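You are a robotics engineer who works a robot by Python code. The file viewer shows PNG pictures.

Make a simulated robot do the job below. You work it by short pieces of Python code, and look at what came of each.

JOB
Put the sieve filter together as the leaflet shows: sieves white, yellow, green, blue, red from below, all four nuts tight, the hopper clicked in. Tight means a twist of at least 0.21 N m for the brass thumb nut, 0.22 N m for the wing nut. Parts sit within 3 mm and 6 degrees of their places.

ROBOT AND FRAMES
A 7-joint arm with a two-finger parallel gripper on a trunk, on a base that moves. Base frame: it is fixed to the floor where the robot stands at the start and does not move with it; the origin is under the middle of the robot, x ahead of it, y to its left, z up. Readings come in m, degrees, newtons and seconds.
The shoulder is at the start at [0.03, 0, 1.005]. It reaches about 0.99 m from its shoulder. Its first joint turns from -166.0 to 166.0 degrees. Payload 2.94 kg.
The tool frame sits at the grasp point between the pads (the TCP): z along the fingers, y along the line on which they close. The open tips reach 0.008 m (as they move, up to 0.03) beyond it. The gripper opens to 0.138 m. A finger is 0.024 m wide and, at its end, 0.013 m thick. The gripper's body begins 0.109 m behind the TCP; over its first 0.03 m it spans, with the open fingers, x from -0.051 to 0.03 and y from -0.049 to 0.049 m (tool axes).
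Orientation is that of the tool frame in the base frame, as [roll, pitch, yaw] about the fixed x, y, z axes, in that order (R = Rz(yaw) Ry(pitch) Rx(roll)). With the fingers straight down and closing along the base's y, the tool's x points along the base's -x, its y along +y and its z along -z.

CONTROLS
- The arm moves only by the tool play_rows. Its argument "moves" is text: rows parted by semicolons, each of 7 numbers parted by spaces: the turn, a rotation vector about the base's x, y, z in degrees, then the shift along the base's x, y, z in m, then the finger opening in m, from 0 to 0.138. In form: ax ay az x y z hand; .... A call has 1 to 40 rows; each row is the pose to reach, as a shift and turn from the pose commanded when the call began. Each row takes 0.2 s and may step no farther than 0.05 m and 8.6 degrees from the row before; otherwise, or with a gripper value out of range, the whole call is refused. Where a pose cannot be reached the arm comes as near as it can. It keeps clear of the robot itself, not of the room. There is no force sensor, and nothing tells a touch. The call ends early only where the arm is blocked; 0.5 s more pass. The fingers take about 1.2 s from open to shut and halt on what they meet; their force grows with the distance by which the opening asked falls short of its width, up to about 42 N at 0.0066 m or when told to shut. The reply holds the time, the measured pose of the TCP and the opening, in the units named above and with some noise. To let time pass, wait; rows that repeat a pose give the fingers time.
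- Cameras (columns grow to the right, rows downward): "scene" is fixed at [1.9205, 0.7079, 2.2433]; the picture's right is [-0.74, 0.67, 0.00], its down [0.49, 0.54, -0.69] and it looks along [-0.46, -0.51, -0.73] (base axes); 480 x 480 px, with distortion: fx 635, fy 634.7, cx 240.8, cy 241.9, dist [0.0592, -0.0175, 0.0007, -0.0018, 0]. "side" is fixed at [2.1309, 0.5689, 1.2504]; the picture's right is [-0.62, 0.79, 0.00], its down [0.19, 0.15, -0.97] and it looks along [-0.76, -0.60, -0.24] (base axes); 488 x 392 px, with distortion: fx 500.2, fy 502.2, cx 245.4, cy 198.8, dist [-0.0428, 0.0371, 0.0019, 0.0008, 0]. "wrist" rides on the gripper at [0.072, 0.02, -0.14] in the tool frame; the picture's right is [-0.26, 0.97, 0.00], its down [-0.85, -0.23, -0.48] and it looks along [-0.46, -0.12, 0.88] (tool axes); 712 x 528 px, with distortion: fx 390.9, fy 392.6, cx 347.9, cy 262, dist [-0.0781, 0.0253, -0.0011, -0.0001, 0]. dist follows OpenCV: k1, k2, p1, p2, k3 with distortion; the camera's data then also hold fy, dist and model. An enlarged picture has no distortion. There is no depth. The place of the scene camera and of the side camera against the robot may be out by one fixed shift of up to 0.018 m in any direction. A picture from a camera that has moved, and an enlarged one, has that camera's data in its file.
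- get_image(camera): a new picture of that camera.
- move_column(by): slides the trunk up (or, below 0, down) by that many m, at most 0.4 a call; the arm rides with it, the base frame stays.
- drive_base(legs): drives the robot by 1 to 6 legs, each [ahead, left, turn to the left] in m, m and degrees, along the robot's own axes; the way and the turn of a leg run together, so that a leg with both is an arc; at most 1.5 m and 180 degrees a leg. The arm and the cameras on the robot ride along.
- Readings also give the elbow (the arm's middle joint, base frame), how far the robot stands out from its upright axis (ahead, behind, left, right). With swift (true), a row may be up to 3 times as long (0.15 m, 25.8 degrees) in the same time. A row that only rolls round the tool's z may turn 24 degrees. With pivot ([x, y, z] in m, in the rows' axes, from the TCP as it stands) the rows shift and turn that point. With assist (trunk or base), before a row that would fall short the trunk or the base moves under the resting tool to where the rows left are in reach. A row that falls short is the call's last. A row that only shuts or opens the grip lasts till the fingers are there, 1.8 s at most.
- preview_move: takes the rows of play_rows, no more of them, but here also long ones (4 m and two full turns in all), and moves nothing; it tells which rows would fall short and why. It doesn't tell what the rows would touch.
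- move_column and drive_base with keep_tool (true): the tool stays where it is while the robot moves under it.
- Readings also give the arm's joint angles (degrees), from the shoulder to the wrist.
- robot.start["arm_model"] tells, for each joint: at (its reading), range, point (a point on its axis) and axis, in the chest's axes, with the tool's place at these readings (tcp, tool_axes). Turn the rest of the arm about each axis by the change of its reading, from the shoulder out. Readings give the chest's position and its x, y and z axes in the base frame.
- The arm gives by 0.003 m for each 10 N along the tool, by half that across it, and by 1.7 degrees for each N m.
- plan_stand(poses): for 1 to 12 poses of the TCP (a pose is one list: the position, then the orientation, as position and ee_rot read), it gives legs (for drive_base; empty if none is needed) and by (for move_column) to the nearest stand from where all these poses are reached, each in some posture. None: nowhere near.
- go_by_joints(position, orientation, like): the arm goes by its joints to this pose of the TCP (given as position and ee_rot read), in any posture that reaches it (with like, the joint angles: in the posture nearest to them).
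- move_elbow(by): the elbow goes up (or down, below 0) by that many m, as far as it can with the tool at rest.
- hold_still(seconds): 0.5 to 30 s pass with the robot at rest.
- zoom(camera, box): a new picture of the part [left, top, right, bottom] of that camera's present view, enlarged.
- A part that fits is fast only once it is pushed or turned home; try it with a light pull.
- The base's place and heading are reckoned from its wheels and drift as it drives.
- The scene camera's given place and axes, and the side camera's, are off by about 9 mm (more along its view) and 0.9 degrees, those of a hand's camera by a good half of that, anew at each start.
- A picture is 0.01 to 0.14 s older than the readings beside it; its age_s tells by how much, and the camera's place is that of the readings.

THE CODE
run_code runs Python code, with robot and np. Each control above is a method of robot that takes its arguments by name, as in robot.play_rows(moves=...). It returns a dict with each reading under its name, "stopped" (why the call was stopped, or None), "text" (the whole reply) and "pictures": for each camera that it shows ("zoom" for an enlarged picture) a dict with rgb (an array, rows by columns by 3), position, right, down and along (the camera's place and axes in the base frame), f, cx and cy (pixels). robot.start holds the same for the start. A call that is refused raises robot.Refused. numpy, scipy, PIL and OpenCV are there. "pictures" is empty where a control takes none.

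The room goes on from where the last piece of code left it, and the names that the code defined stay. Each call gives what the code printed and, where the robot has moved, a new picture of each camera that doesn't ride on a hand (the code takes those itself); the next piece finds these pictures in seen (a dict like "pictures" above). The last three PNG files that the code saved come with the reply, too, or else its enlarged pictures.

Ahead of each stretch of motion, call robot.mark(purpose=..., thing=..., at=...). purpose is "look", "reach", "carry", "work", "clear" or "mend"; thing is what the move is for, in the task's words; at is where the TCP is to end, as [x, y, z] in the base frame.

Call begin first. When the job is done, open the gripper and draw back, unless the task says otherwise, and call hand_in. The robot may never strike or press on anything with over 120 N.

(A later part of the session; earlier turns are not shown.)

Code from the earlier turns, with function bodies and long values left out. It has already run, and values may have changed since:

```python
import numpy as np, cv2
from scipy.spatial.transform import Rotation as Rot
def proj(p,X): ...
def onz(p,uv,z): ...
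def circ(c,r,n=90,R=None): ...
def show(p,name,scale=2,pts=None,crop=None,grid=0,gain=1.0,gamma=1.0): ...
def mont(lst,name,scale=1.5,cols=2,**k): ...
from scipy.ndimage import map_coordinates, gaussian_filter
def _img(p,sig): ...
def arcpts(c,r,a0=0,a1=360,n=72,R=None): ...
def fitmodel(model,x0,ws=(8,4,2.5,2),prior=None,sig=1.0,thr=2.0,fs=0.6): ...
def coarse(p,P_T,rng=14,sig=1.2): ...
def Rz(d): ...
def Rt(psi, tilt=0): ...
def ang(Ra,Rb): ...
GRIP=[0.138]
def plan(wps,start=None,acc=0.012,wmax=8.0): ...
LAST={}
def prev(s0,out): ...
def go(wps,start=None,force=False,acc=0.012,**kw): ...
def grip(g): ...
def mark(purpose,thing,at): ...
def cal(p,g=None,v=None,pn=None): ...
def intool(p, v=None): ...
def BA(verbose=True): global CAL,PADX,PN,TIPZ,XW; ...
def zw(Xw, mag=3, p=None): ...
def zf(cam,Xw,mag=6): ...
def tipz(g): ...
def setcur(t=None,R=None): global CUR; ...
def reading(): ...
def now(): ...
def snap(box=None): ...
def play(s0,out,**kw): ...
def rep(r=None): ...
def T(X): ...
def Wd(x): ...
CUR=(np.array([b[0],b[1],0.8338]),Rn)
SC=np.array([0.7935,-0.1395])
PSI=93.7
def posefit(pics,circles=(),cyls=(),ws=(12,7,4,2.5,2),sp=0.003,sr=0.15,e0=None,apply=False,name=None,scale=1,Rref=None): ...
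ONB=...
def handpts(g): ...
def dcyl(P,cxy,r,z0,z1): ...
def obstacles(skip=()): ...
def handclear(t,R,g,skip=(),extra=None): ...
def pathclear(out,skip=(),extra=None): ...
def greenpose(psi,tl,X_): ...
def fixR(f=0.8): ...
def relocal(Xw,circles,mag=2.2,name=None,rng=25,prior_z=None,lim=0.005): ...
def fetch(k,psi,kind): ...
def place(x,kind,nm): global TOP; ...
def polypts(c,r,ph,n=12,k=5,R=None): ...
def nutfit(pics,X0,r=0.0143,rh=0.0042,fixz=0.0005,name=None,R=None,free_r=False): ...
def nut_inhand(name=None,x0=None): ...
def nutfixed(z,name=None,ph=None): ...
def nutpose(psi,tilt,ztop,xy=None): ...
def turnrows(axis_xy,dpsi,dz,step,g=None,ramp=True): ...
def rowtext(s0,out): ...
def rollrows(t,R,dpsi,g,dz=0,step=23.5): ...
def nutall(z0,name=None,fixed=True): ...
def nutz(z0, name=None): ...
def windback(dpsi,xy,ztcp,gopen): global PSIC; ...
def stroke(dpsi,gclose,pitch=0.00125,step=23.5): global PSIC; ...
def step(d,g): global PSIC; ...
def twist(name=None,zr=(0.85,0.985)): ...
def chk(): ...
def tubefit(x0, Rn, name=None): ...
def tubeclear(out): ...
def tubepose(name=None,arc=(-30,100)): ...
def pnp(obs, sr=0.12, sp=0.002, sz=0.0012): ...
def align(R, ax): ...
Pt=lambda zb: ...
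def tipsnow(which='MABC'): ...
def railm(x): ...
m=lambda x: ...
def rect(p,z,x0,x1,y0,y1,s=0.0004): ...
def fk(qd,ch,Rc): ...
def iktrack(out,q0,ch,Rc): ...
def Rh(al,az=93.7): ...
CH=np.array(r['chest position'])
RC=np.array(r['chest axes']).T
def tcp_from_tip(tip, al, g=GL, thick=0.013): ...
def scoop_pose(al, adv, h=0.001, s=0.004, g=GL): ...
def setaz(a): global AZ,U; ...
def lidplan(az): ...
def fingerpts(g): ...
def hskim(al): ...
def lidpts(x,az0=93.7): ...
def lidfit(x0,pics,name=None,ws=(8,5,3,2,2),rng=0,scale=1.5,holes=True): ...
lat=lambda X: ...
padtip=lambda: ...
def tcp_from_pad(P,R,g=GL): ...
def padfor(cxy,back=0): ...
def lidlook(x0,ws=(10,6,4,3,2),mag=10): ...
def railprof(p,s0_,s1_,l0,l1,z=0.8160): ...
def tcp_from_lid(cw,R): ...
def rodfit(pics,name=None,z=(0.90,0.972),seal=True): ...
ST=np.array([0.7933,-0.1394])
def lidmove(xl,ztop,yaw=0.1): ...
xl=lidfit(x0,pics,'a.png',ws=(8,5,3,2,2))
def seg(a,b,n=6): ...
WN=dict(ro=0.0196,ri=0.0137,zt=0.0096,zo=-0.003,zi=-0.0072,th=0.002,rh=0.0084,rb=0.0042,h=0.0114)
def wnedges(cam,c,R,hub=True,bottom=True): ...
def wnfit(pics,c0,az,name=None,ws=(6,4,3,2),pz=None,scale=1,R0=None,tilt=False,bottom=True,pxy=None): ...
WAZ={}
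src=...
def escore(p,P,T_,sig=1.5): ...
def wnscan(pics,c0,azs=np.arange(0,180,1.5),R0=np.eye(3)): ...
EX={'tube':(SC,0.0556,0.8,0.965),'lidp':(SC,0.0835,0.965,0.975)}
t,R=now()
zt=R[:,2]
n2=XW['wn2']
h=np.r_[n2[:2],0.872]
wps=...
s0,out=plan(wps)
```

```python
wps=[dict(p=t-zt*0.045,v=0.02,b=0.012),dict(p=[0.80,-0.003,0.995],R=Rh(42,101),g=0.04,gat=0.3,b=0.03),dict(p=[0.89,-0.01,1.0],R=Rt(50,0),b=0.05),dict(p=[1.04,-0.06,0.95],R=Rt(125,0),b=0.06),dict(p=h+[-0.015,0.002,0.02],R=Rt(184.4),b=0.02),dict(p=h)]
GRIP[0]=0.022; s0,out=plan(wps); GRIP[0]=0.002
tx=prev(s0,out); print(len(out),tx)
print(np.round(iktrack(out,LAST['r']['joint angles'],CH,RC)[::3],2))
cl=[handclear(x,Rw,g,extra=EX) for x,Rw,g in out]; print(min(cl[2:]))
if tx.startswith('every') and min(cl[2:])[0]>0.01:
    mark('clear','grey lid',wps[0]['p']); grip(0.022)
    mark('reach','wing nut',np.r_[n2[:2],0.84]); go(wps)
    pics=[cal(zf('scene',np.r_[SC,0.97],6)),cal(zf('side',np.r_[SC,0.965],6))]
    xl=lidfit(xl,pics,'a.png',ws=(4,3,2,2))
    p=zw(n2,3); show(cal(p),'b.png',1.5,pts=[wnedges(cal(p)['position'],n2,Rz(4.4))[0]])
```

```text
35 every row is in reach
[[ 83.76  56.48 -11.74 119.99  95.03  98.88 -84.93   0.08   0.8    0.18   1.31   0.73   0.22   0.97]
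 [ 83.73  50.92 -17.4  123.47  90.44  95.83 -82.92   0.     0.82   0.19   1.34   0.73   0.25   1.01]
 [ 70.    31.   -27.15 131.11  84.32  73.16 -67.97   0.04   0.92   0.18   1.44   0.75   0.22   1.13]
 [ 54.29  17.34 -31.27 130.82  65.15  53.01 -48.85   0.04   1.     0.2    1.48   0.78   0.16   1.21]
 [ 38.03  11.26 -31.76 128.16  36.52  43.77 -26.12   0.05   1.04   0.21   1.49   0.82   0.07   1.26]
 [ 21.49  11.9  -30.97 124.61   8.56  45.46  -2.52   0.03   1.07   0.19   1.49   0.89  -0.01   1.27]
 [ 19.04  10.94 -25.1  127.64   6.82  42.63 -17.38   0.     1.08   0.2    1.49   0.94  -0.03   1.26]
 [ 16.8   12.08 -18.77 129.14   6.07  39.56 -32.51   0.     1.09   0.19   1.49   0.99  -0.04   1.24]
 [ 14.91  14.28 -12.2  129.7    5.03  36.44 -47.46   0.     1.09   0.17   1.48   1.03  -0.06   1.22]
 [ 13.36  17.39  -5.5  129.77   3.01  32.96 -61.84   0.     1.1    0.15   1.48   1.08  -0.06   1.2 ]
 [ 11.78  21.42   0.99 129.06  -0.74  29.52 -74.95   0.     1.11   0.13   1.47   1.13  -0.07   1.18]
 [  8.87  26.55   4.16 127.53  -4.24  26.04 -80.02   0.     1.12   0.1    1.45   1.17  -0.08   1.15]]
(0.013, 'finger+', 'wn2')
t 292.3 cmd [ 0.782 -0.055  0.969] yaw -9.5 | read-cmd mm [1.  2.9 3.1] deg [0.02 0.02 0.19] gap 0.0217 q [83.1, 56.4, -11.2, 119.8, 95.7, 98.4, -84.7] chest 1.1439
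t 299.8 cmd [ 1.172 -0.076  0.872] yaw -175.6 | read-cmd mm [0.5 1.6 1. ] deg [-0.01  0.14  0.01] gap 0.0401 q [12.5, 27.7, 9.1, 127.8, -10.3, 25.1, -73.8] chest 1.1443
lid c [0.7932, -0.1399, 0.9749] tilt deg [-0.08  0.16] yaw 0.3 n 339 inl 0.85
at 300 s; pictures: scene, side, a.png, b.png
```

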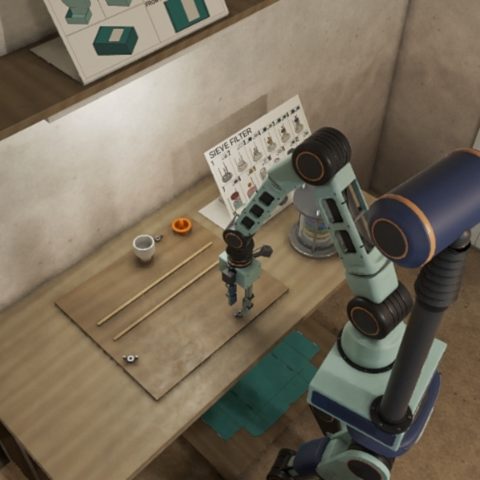

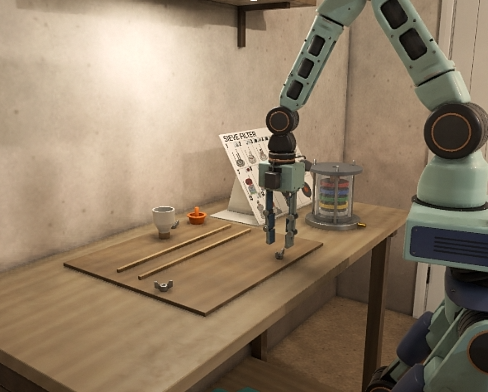

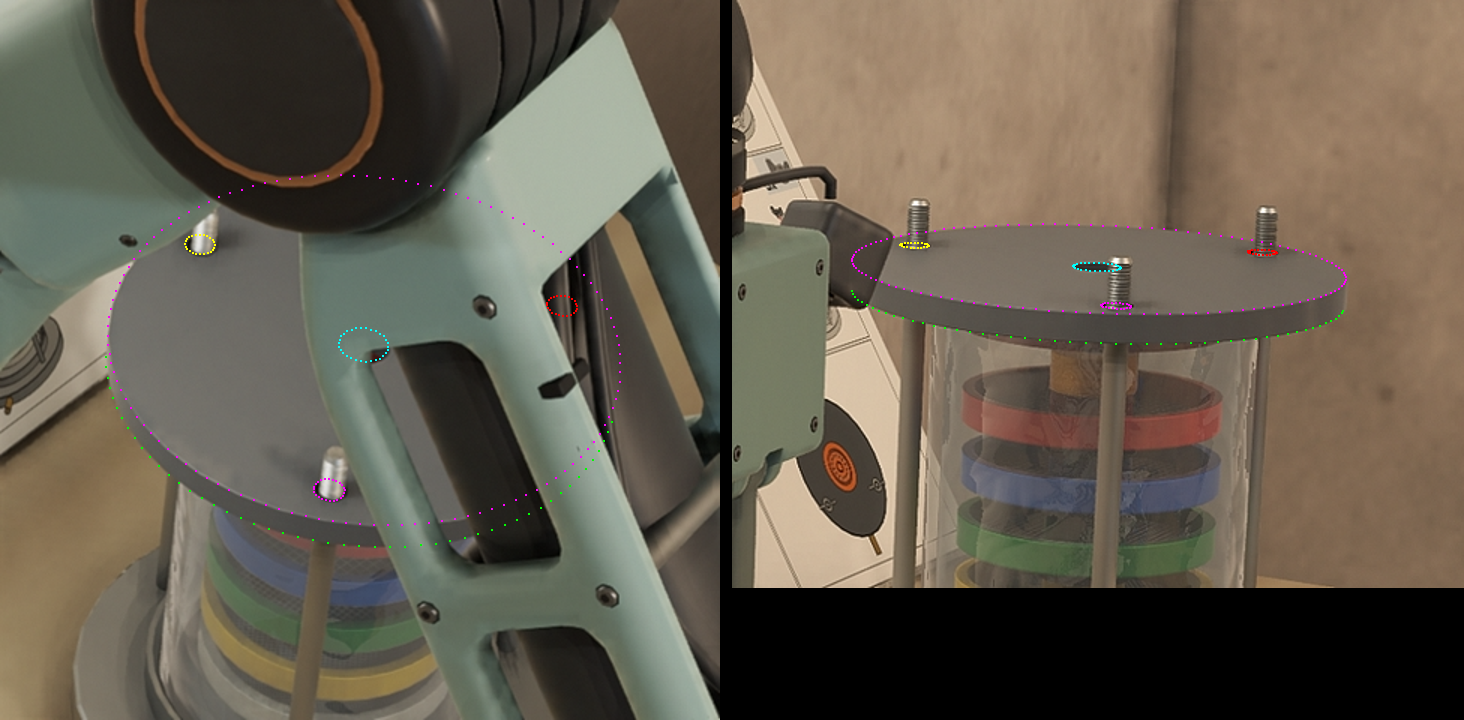

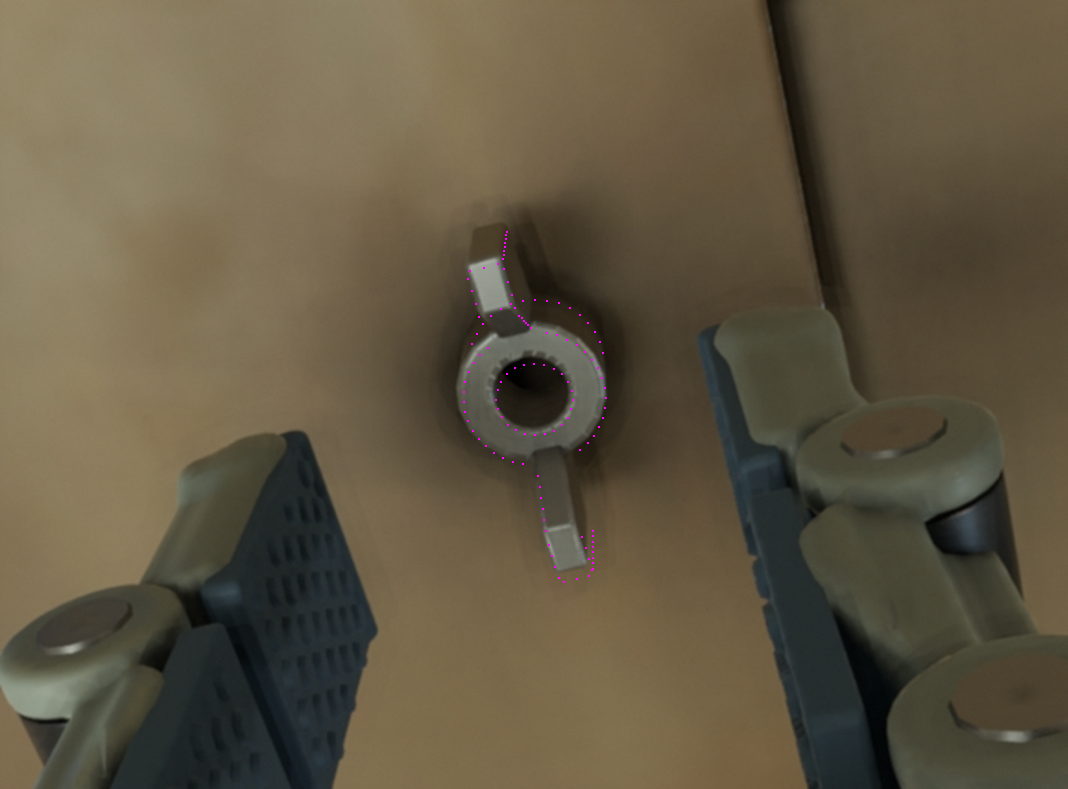

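```python
src='''
def knuck(g):
    tz=tipz(g); return [np.array([sx*0.0148,sy*(g/2+0.0133),tz-0.0397]) for sx in(1,-1) for sy in (1,-1)]
def wnwrist(Xw,az,name=None,mag=3.5,pz=0.0003,scan=True,rng=14):
    p=cal(zw(Xw,mag)); Xw=np.array(Xw,float)
    off=coarse(p,[arcpts(Xw,WN['rh'],n=36),arcpts(Xw,WN['rb'],n=24)],rng); X0=onz(p,proj(p,Xw)+off,Xw[2])[0]
    if scan: az=wnscan([p],X0,np.arange(az-30,az+30.1,1.5))
    return wnfit([p],X0,az,name,ws=(5,3,2),pz=pz,scale=1.4,bottom=False)
'''
open('lib12.py','a').write(src); exec(src)
x=wnwrist(n2,4.4,'a.png'); print((x[:3]-n2)*1e3)
g=LAST['r']['finger_gap']
p=cal(zf('side',Wd([0,0,0.015]),12)); show(p,'b.png',2.2,pts=[fingerpts(g),Wd(np.array(knuck(g))),wnedges(p['position'],n2,Rz(4.4))[0]])
```

```text
wn c [1.1706, -0.0764, 0.8187] az 3.7 [] 68 0.84
[-0.987 -0.264 -0.035]
at 300 s; pictures: a.png, b.png
```

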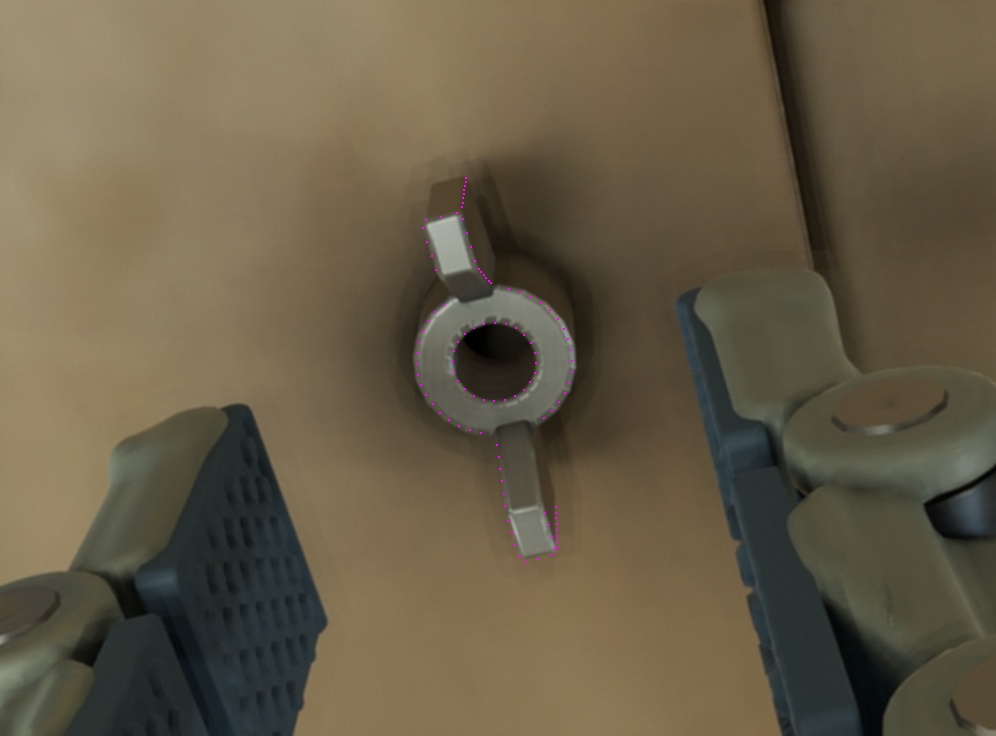

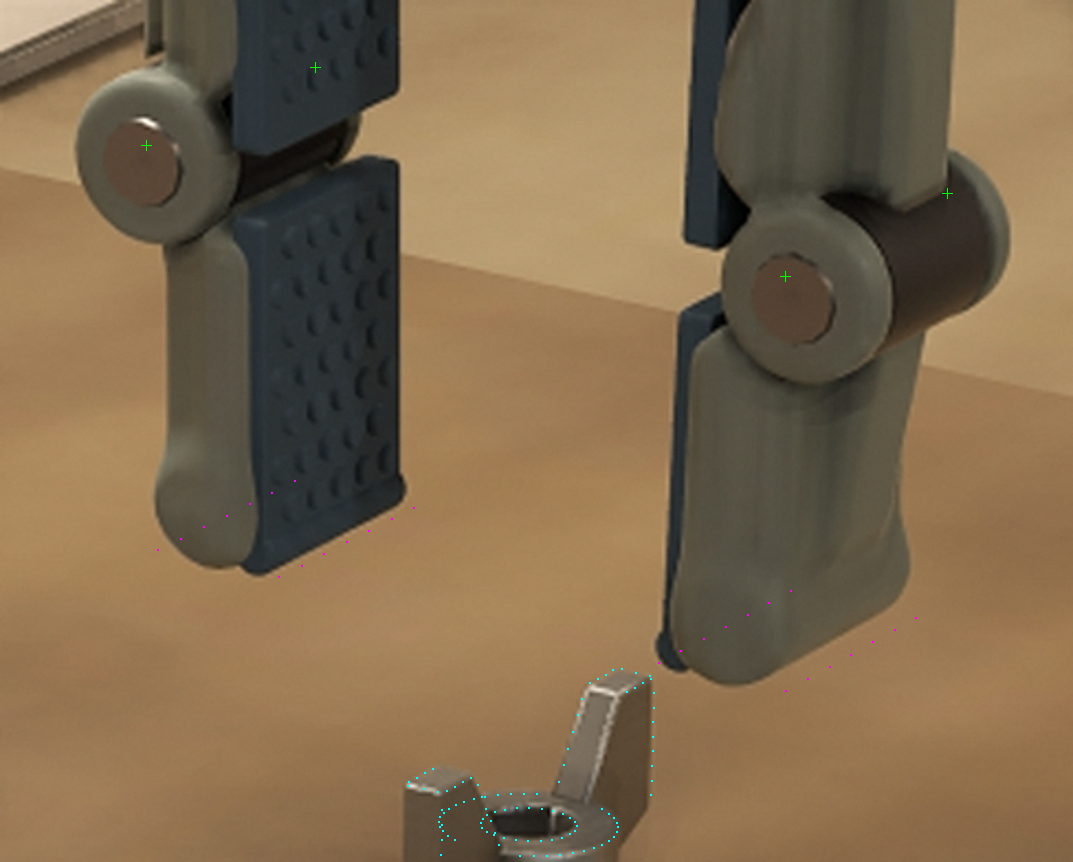

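```python
setcur(CUR[0]+(n2-x[:3])*[1,1,0]); fixR(0.6)
pg=np.r_[n2[:2],0.8402]
go([dict(p=pg,R=Rt(183.9),v=0.014)],acc=0.008); grip(0.012)
NT=T(n2); print('nut in tool (expected)',NT*1e3)
xi=wnfit([intool(zw(n2,4))],NT,0,'a.png',ws=(6,4,3,2),pz=0.0003,R0=np.diag([1.,-1,-1]),bottom=False,scale=1.3)
ONB.discard('wn2')
def rod(k):
    a=np.radians(PSI+0.1+{'A':180,'B':60,'C':-60}[k]); return ST+0.0694*np.array([np.cos(a),np.sin(a)])
def to_rod(k,Rg,NT,gap=0.005,lift=0.06):
    t,R=now(); h=np.r_[rod(k),0.9907+gap+0.0113]-Rg@NT; d=h[:2]-t[:2]; D=np.linalg.norm(d); d/=D
    Rm=Rot.from_rotvec(np.radians(ang(R,Rg))*0.8).as_matrix()@R
    return [dict(p=t+[0,0,lift],v=0.03,b=0.035),dict(p=np.r_[h[:2]-d*min(0.12,D*0.6),h[2]+0.025],R=Rm,b=0.07),dict(p=h+[0,0,0.02],R=Rg,b=0.018),dict(p=h,v=0.02)]
NT=xi[:3]
wps=to_rod('C',Rt(185),NT); s0,out=plan(wps); print(len(out),prev(s0,out),min(handclear(x_,Rw,0.0164,extra=EX) for x_,Rw,g in out))
```

```text
t 300.9 cmd [ 1.172 -0.076  0.84 ] yaw -176.1 | read-cmd mm [0.2 2.  1.8] deg [0.02 0.1  0.06] gap 0.0398 q [11.1, 32.6, 7.4, 127.4, -11.7, 20.6, -72.2] chest 1.1443
t 302.1 cmd [ 1.172 -0.076  0.84 ] yaw -176.1 | read-cmd mm [0.2 2.1 1.9] deg [0.01 0.11 0.06] gap 0.0174 q [11.1, 32.6, 7.4, 127.4, -11.7, 20.6, -72.2] chest 1.1443
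nut in tool (expected) [ 0.    0.   21.51]
wn c [-0.0005, -0.0001, 0.0227] az -0.2 [] 64 0.83
14 every row is in reach (0.0108, 'finger-', 'rodC')
at 302 s; pictures: scene, side, a.png
```

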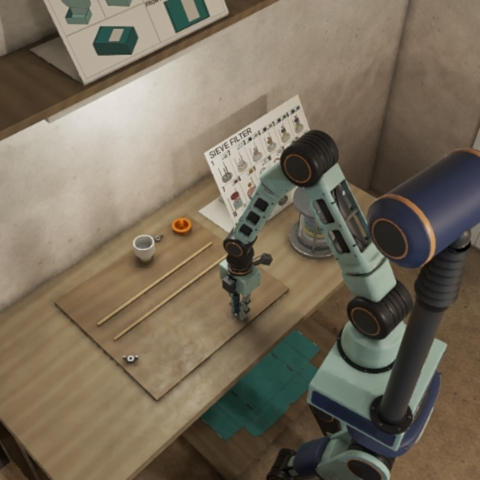

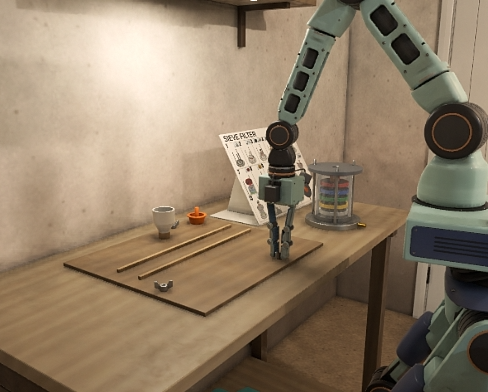

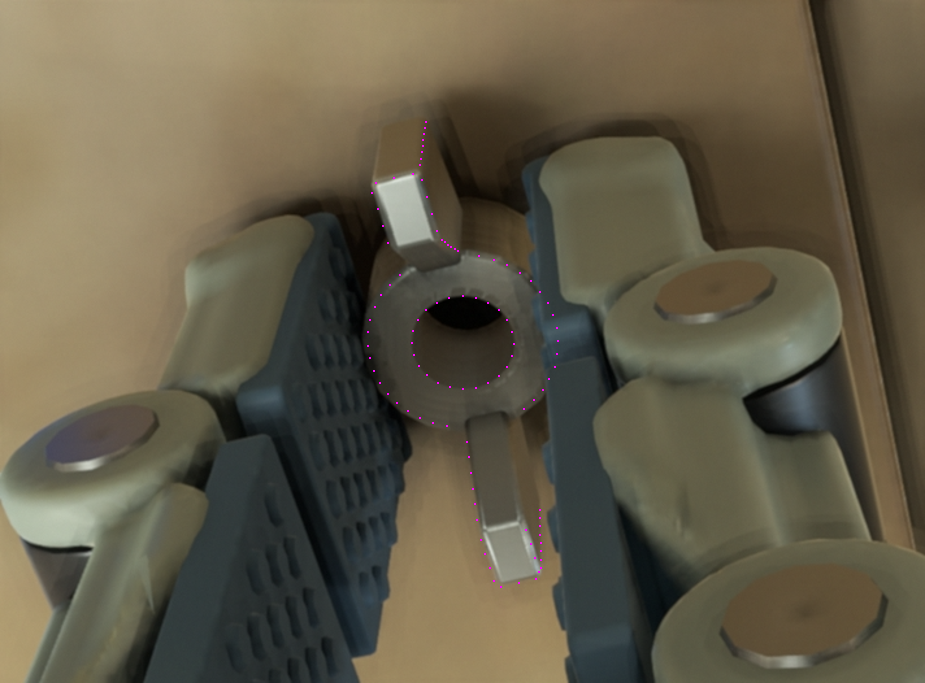

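```python
NT=np.array([-0.0001,-0.0001,0.0218])
wps=to_rod('C',Rt(185),NT); mark('carry','wing nut',np.r_[rod('C'),1.013]); go(wps)
nc=Wd(NT)
pp=[cal(zf('scene',nc-[0,0,0.01],12)),cal(zf('side',nc-[0,0,0.01],12))]
mont([show(p,None,1.6,pts=[wnedges(p['position'],nc,Rz(5))[0],circ(np.r_[rod('C'),0.9907],0.003,20)]) for p in pp],'a.png',cols=2)
w=snap(); p=zw(nc-[0,0,0.015],3,w); show(cal(p),'b.png',1.5,pts=[circ(np.r_[rod('C'),0.9907],0.003,20),circ(np.r_[rod('C'),0.975],0.005,20)])
show(cal(w),'c.png',1.5,pts=[circ(np.r_[ST,0.975],0.0831,120),circ(np.r_[ST,0.975],0.008,20)])
```

```text
t 305.3 cmd [ 0.851 -0.101  1.029] yaw -175.0 | read-cmd mm [-1.3  0.6  3.6] deg [-0.2   0.12  0.06] gap 0.0174 q [49.7, 20.0, 1.9, 104.1, -0.8, 55.6, -126.9] chest 1.1443
at 305 s; pictures: scene, side, a.png, b.png, c.png
```

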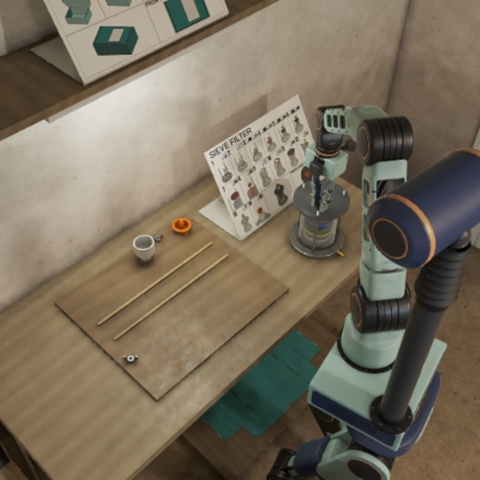

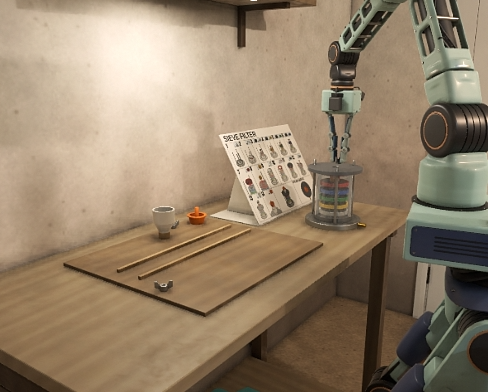

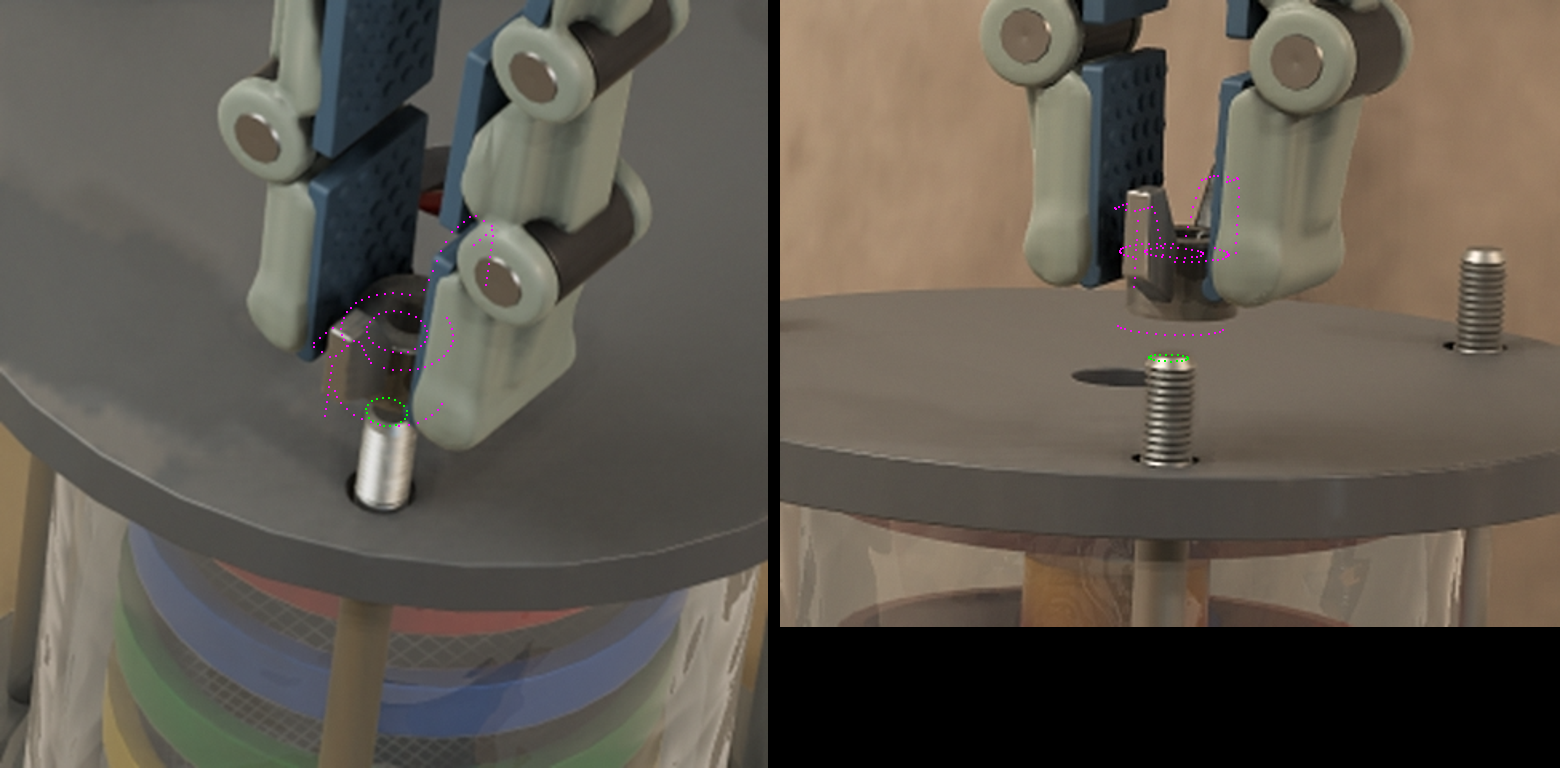

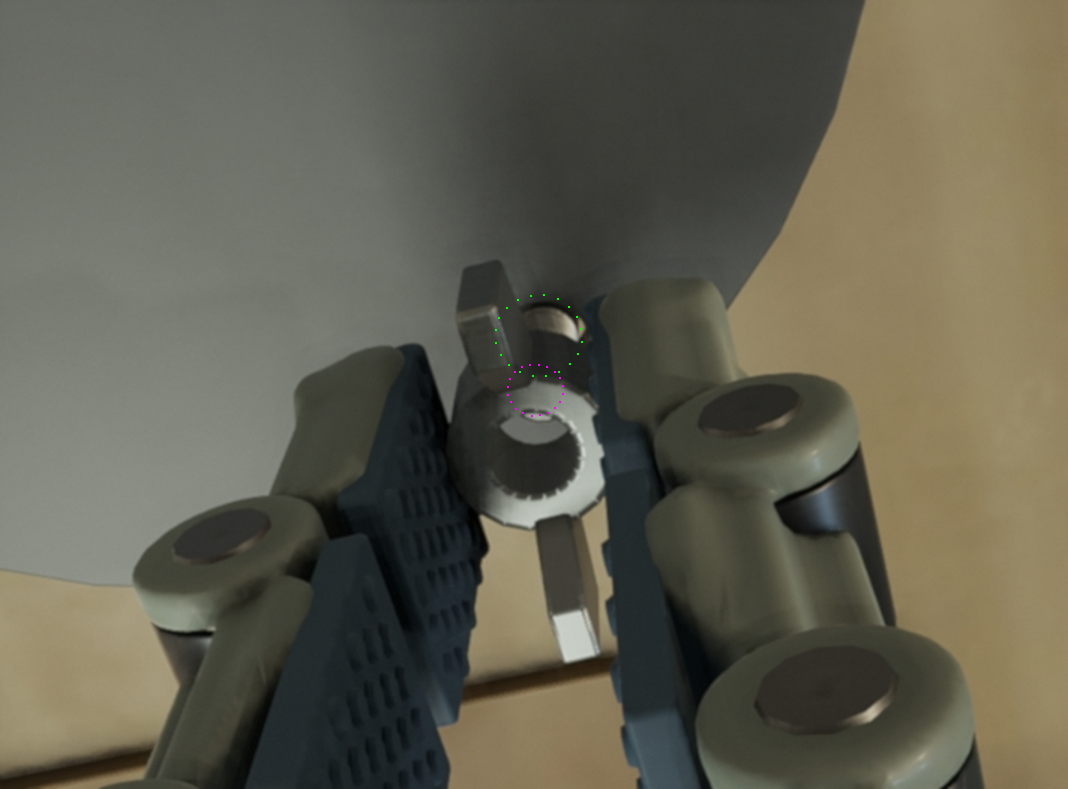

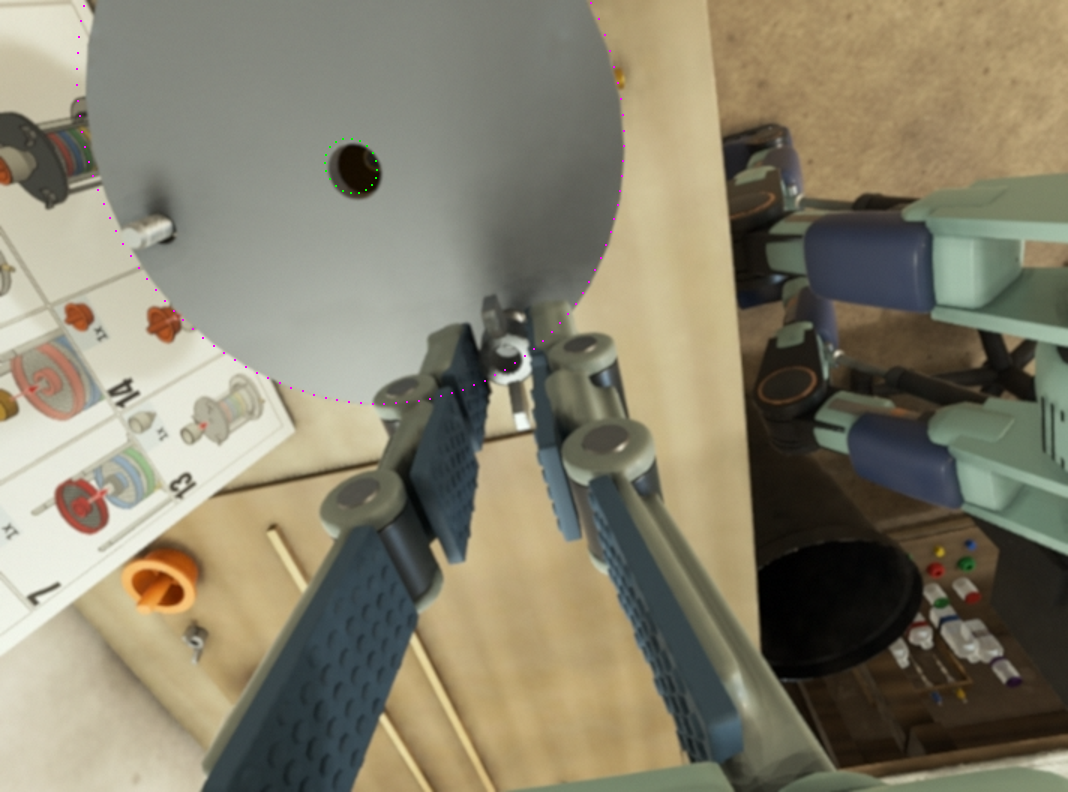

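```python
LIDC=np.r_[0.7933,-0.1396,0.9749]
src='''
def lidpose(name=None,sr=0.1,apply=False):
    w=snap(); p=zw(LIDC,1.6,w)
    return posefit([w,p],circles=[(LIDC,0.0831),(LIDC,0.008)],ws=(12,8,5,3,2),name=name,Rref=reading()[1],sr=sr,apply=apply)
CAP=dict(x=0.0150,y=0.0133,z=0.038,r=0.0040)
def capedges(cam,t,R,g,C=None):
    C=C or CAP; d=(np.array(cam)-t)@R; sx=np.sign(d[0]); E=[]
    Rc=R@np.array([[0,0,1.],[1,0,0],[0,1,0]])
    for sy in (1,-1):
        E.append(arcpts(t+R@[sx*C['x'],sy*(g/2+C['y']),tipz(g)-C['z']],C['r'],n=24,R=Rc))
    return np.vstack([e[0] for e in E]),np.vstack([e[1] for e in E])
'''
open('lib12.py','a').write(src); exec(src)
res=lidpose('a.png'); print('nut by wrist',np.round(res[0]+res[1]@NT,4).tolist(),'rod',np.round(rod('C'),4).tolist())
c0=res[0]+res[1]@NT
xf=wnfit(pp,c0,5,'b.png',ws=(5,3,2),scale=1.6)
g=LAST['r']['finger_gap']; pq=[cal(zf('scene',Wd([0,0,-0.005]),12)),cal(zf('side',Wd([0,0,-0.005]),12))]
m=lambda x:[(p,*capedges(p['position'],x[:3],res[1],g,dict(x=0.015,y=x[3],z=0.038,r=x[4]))) for p in pq]
x,i=fitmodel(m,np.r_[res[0],0.0133,0.004],(10,6,4,2)); print('caps',np.round((x[:3]-res[0])*1e3,2),x[3:]*1e3,i['n'],i['inl'])
mont([show(it[0],None,1.4,pts=[it[1]]) for it in m(x)],'c.png',cols=2)
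```

```text
posefit mm [-1.72  0.2   1.87] deg [-0.24  0.11  0.06] n 194 inl 0.88
nut by wrist [0.8492, -0.1007, 1.0089] rod [0.851, -0.1008]
wn c [0.8483, -0.1005, 1.0089] az 5.9 [] 116 0.70
caps [-1.93  0.28 -0.15] [13.28   4.196] 79 0.8987341772151899
at 305 s; pictures: a.png, b.png, c.png
```

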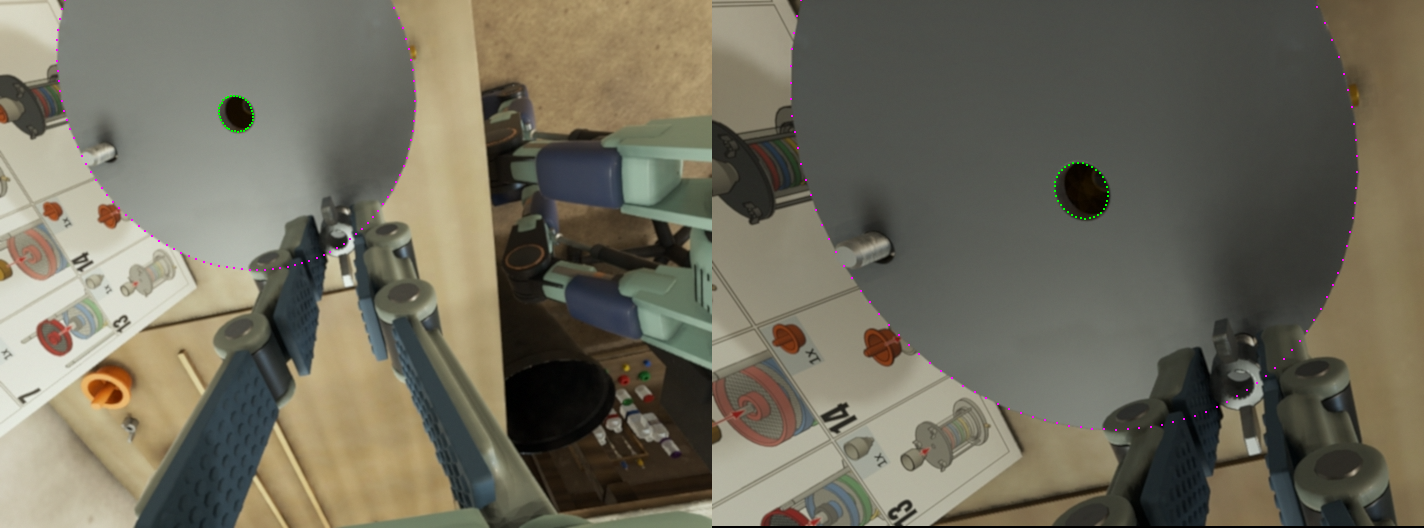

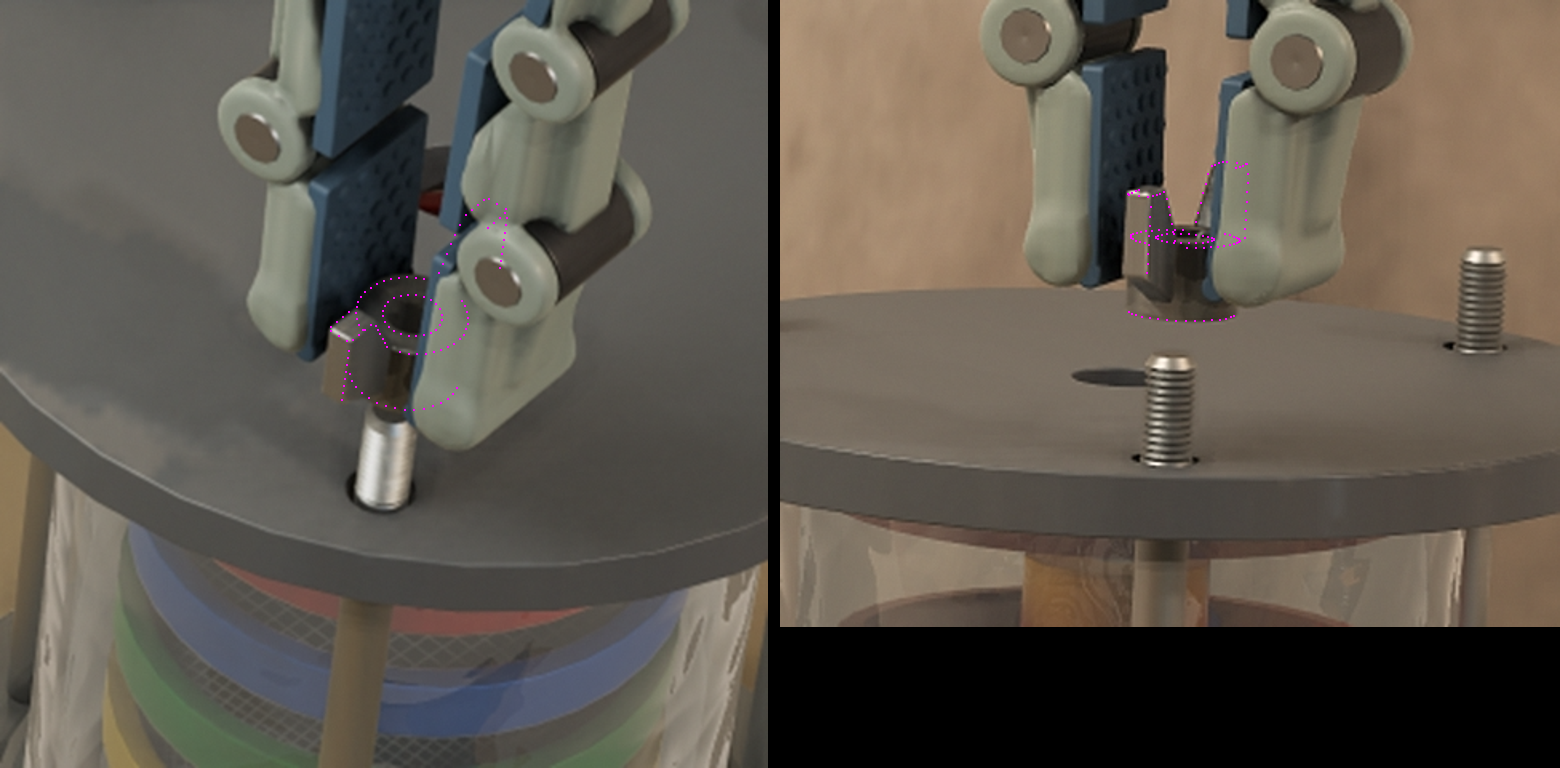

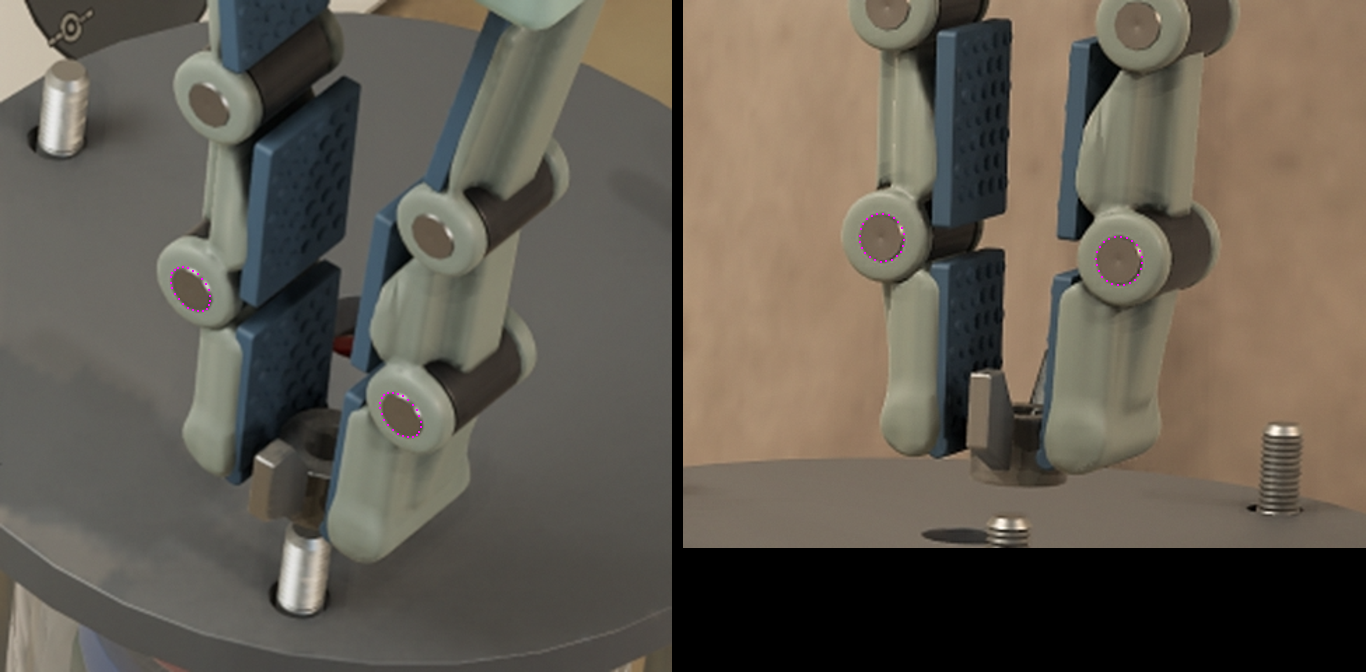

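```python
setcur(res[0]+[-0.0003,0,0],Rot.from_rotvec(0.8*np.radians(ang(CUR[1],res[1]))).as_matrix()@CUR[1])
Rg=Rt(185)
tcpfor=lambda k,zb,Rg=Rg: np.r_[rod(k),zb+0.0113]-Rg@NT
go([dict(p=tcpfor('C',0.994),R=Rg,v=0.003,b=0.001),dict(p=tcpfor('C',0.9825),v=0.004)],acc=0.006)
def nutlook(k,zb,az,nm='a.png'):
    c0=np.r_[rod(k),zb+0.0113]
    pp=[cal(zf('scene',c0,14)),cal(zf('side',c0-[0,0,0.003],14))]
    x=wnfit(pp,c0,az,nm,ws=(6,4,3,2),scale=1.6,pxy=0.001); print('gap under nut mm %.2f'%((x[2]-0.0113-0.9749)*1e3)); return x
xf=nutlook('C',0.9825,5)
res=lidpose()
p=zw(Wd(NT),4); show(p,'b.png',1.2)
```

```text
t 306.7 cmd [ 0.851 -0.101  1.016] yaw -175.0 | read-cmd mm [ 2.5  1.  -1.6] deg [-0.2   0.04  0.08] gap 0.0174 q [49.6, 21.1, 2.0, 105.4, -0.9, 53.3, -126.6] chest 1.1443
wn c [0.8508, -0.1004, 0.9933] az 5.8 [] 127 0.70
gap under nut mm 7.07
posefit mm [ 0.36  0.37 -1.07] deg [-0.21  0.06  0.08] n 190 inl 0.93
at 307 s; pictures: scene, side, a.png, b.png
```

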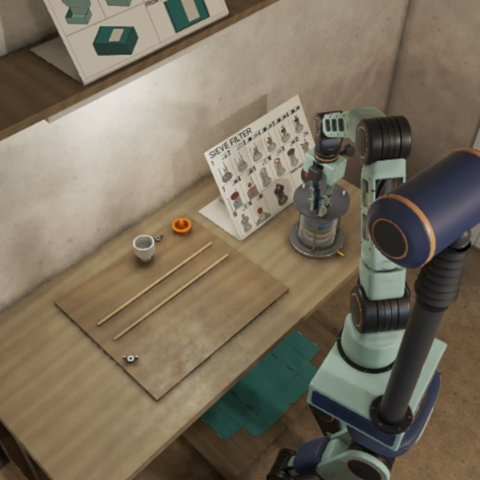

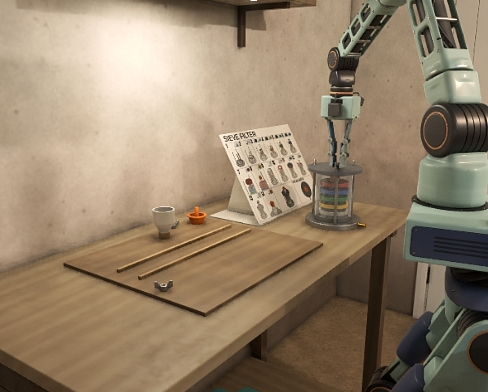

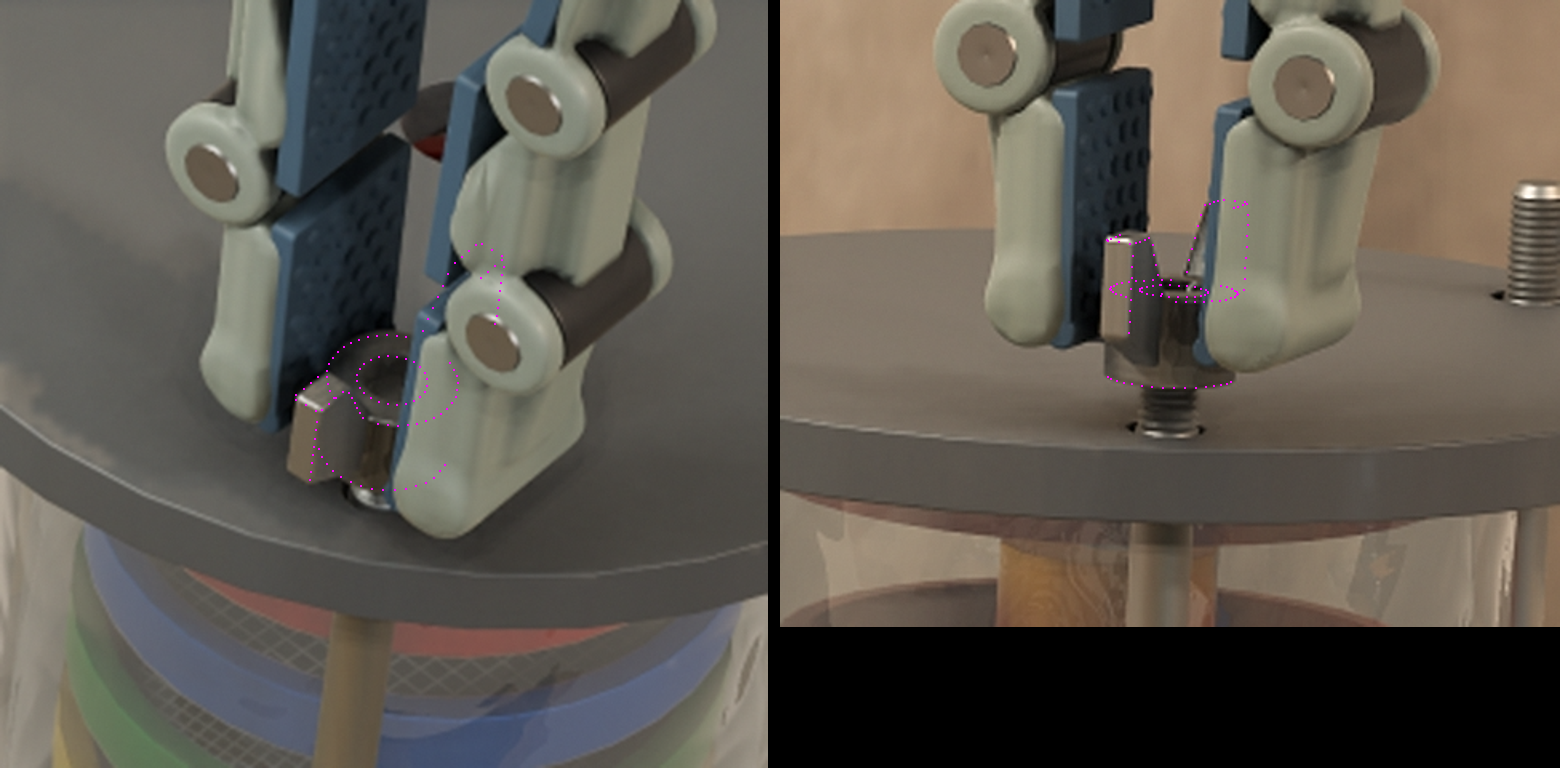

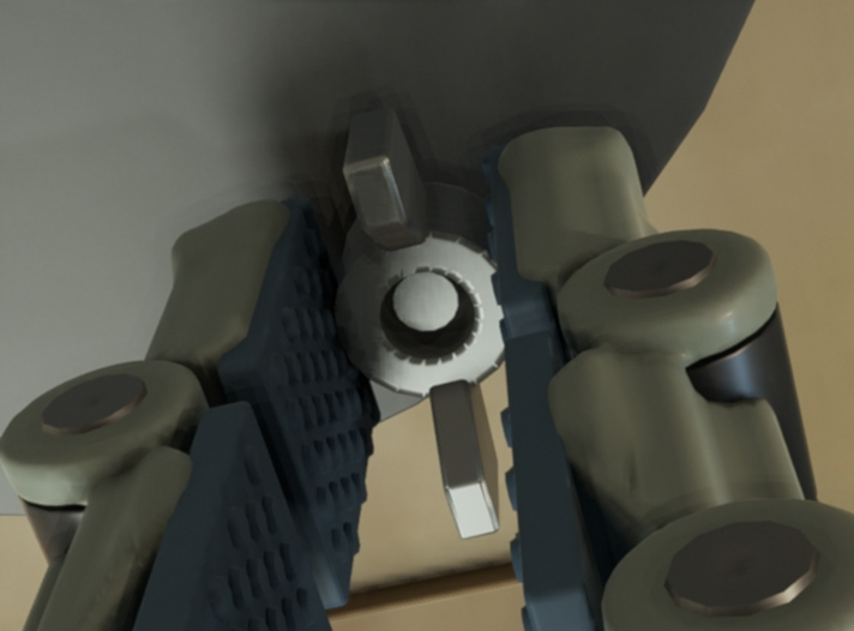

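```python
setcur(CUR[0]+[0.0001,0.0002,-0.0006])
t,R=now(); mark('work','wing nut',np.r_[rod('C'),1.008])
go([dict(p=tcpfor('C',0.9749+0.0038),v=0.002)],acc=0.006)
xf=nutlook('C',0.9749+0.0052,5)
```

```text
t 307.2 cmd [ 0.851 -0.101  1.012] yaw -175.0 | read-cmd mm [0.8 0.6 0.7] deg [-0.09  0.13  0.1 ] gap 0.0174 q [49.5, 21.3, 2.0, 105.5, -0.9, 53.0, -126.6] chest 1.1443
wn c [0.8506, -0.1005, 0.9917] az 6.1 [] 109 0.76
gap under nut mm 5.52
at 307 s; pictures: scene, side, a.png
```

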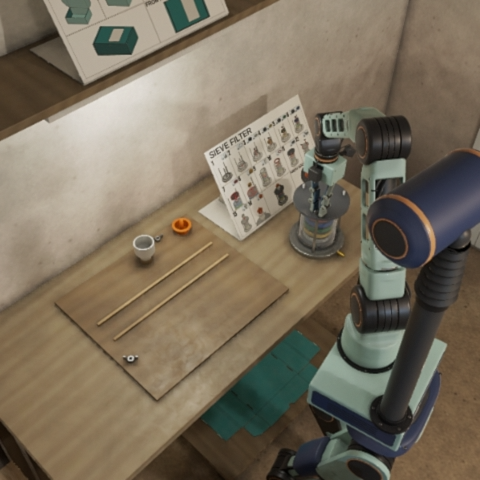

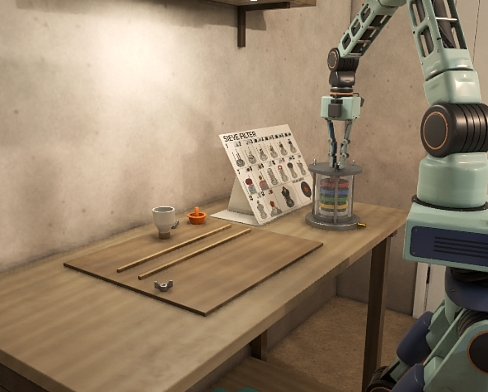

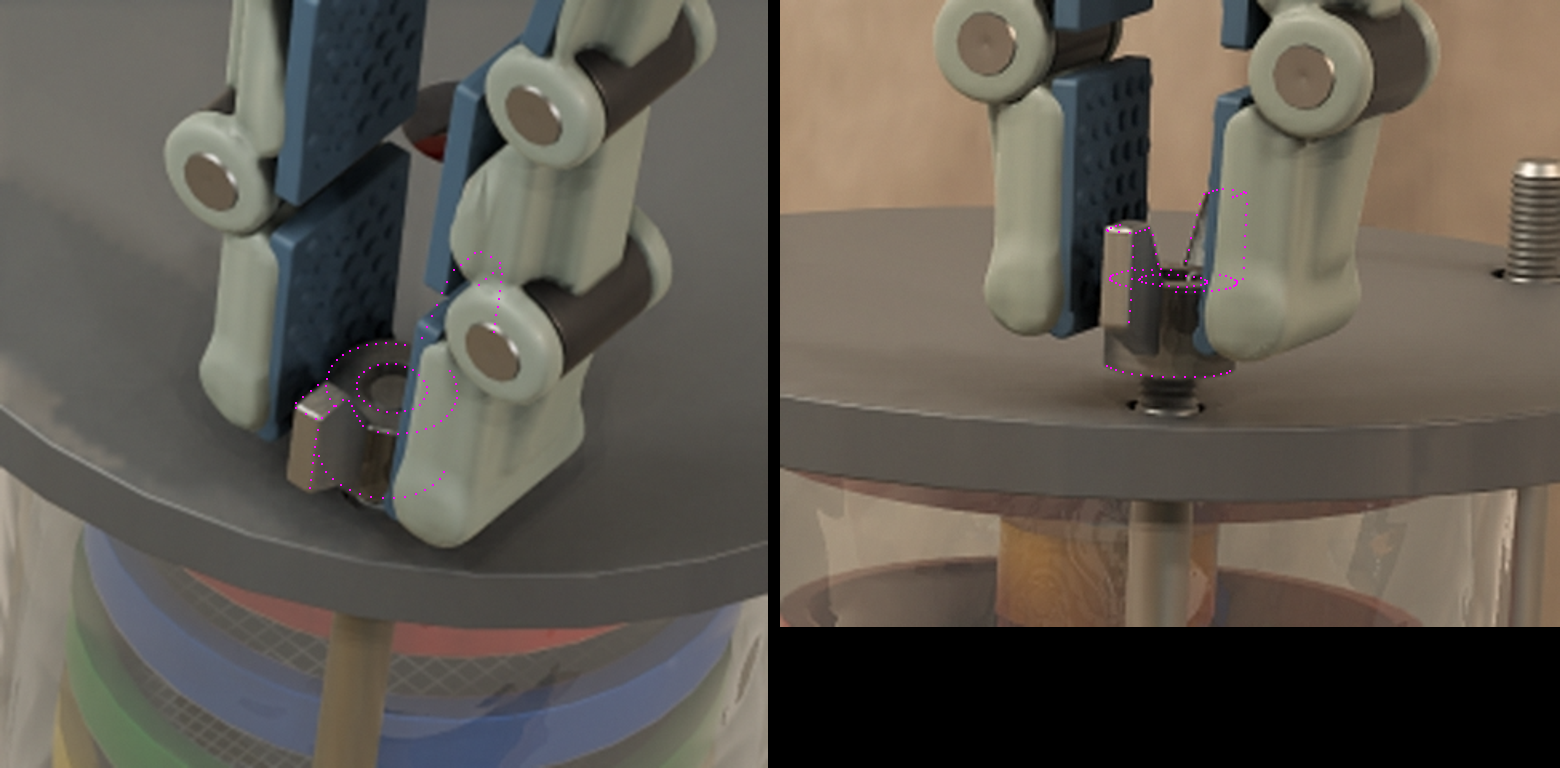

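```python
src='''
def rolls(t,R,dpsi,g,dz=0,step=23.5):
    n=int(np.ceil(abs(dpsi)/step-1e-6)); return [(t+[0,0,dz*(i+1)/n],Rz(dpsi*(i+1)/n)@R,g) for i in range(n)]
def lag(): return ang(CUR[1],reading()[1])[2]
'''
open('lib12.py','a').write(src); exec(src)
t,R=now(); out=rolls(t,R,-190,0.012,0.0003); print(prev((t,R),out))
r=play((t,R),out); rep(r)
xf=nutlook('C',0.9749+0.0049,-5)
res=lidpose()
p=zw(Wd(NT),4); show(p,'b.png',1.2)
```

```text
every row is in reach
t 309.4 cmd [ 0.851 -0.101  1.012] yaw -5.0 | read-cmd mm [0.  2.  0.2] deg [-0.12  0.29 -0.21] gap 0.0174 q [19.6, 24.9, -35.2, 105.6, 17.1, 54.5, 48.6] chest 1.1443
wn c [0.8504, -0.101, 0.9906] az -2.8 [] 119 0.76
gap under nut mm 4.45
posefit mm [-0.93  0.1   0.55] deg [-0.14  0.36 -0.21] n 246 inl 0.91
at 309 s; pictures: scene, side, a.png, b.png
```

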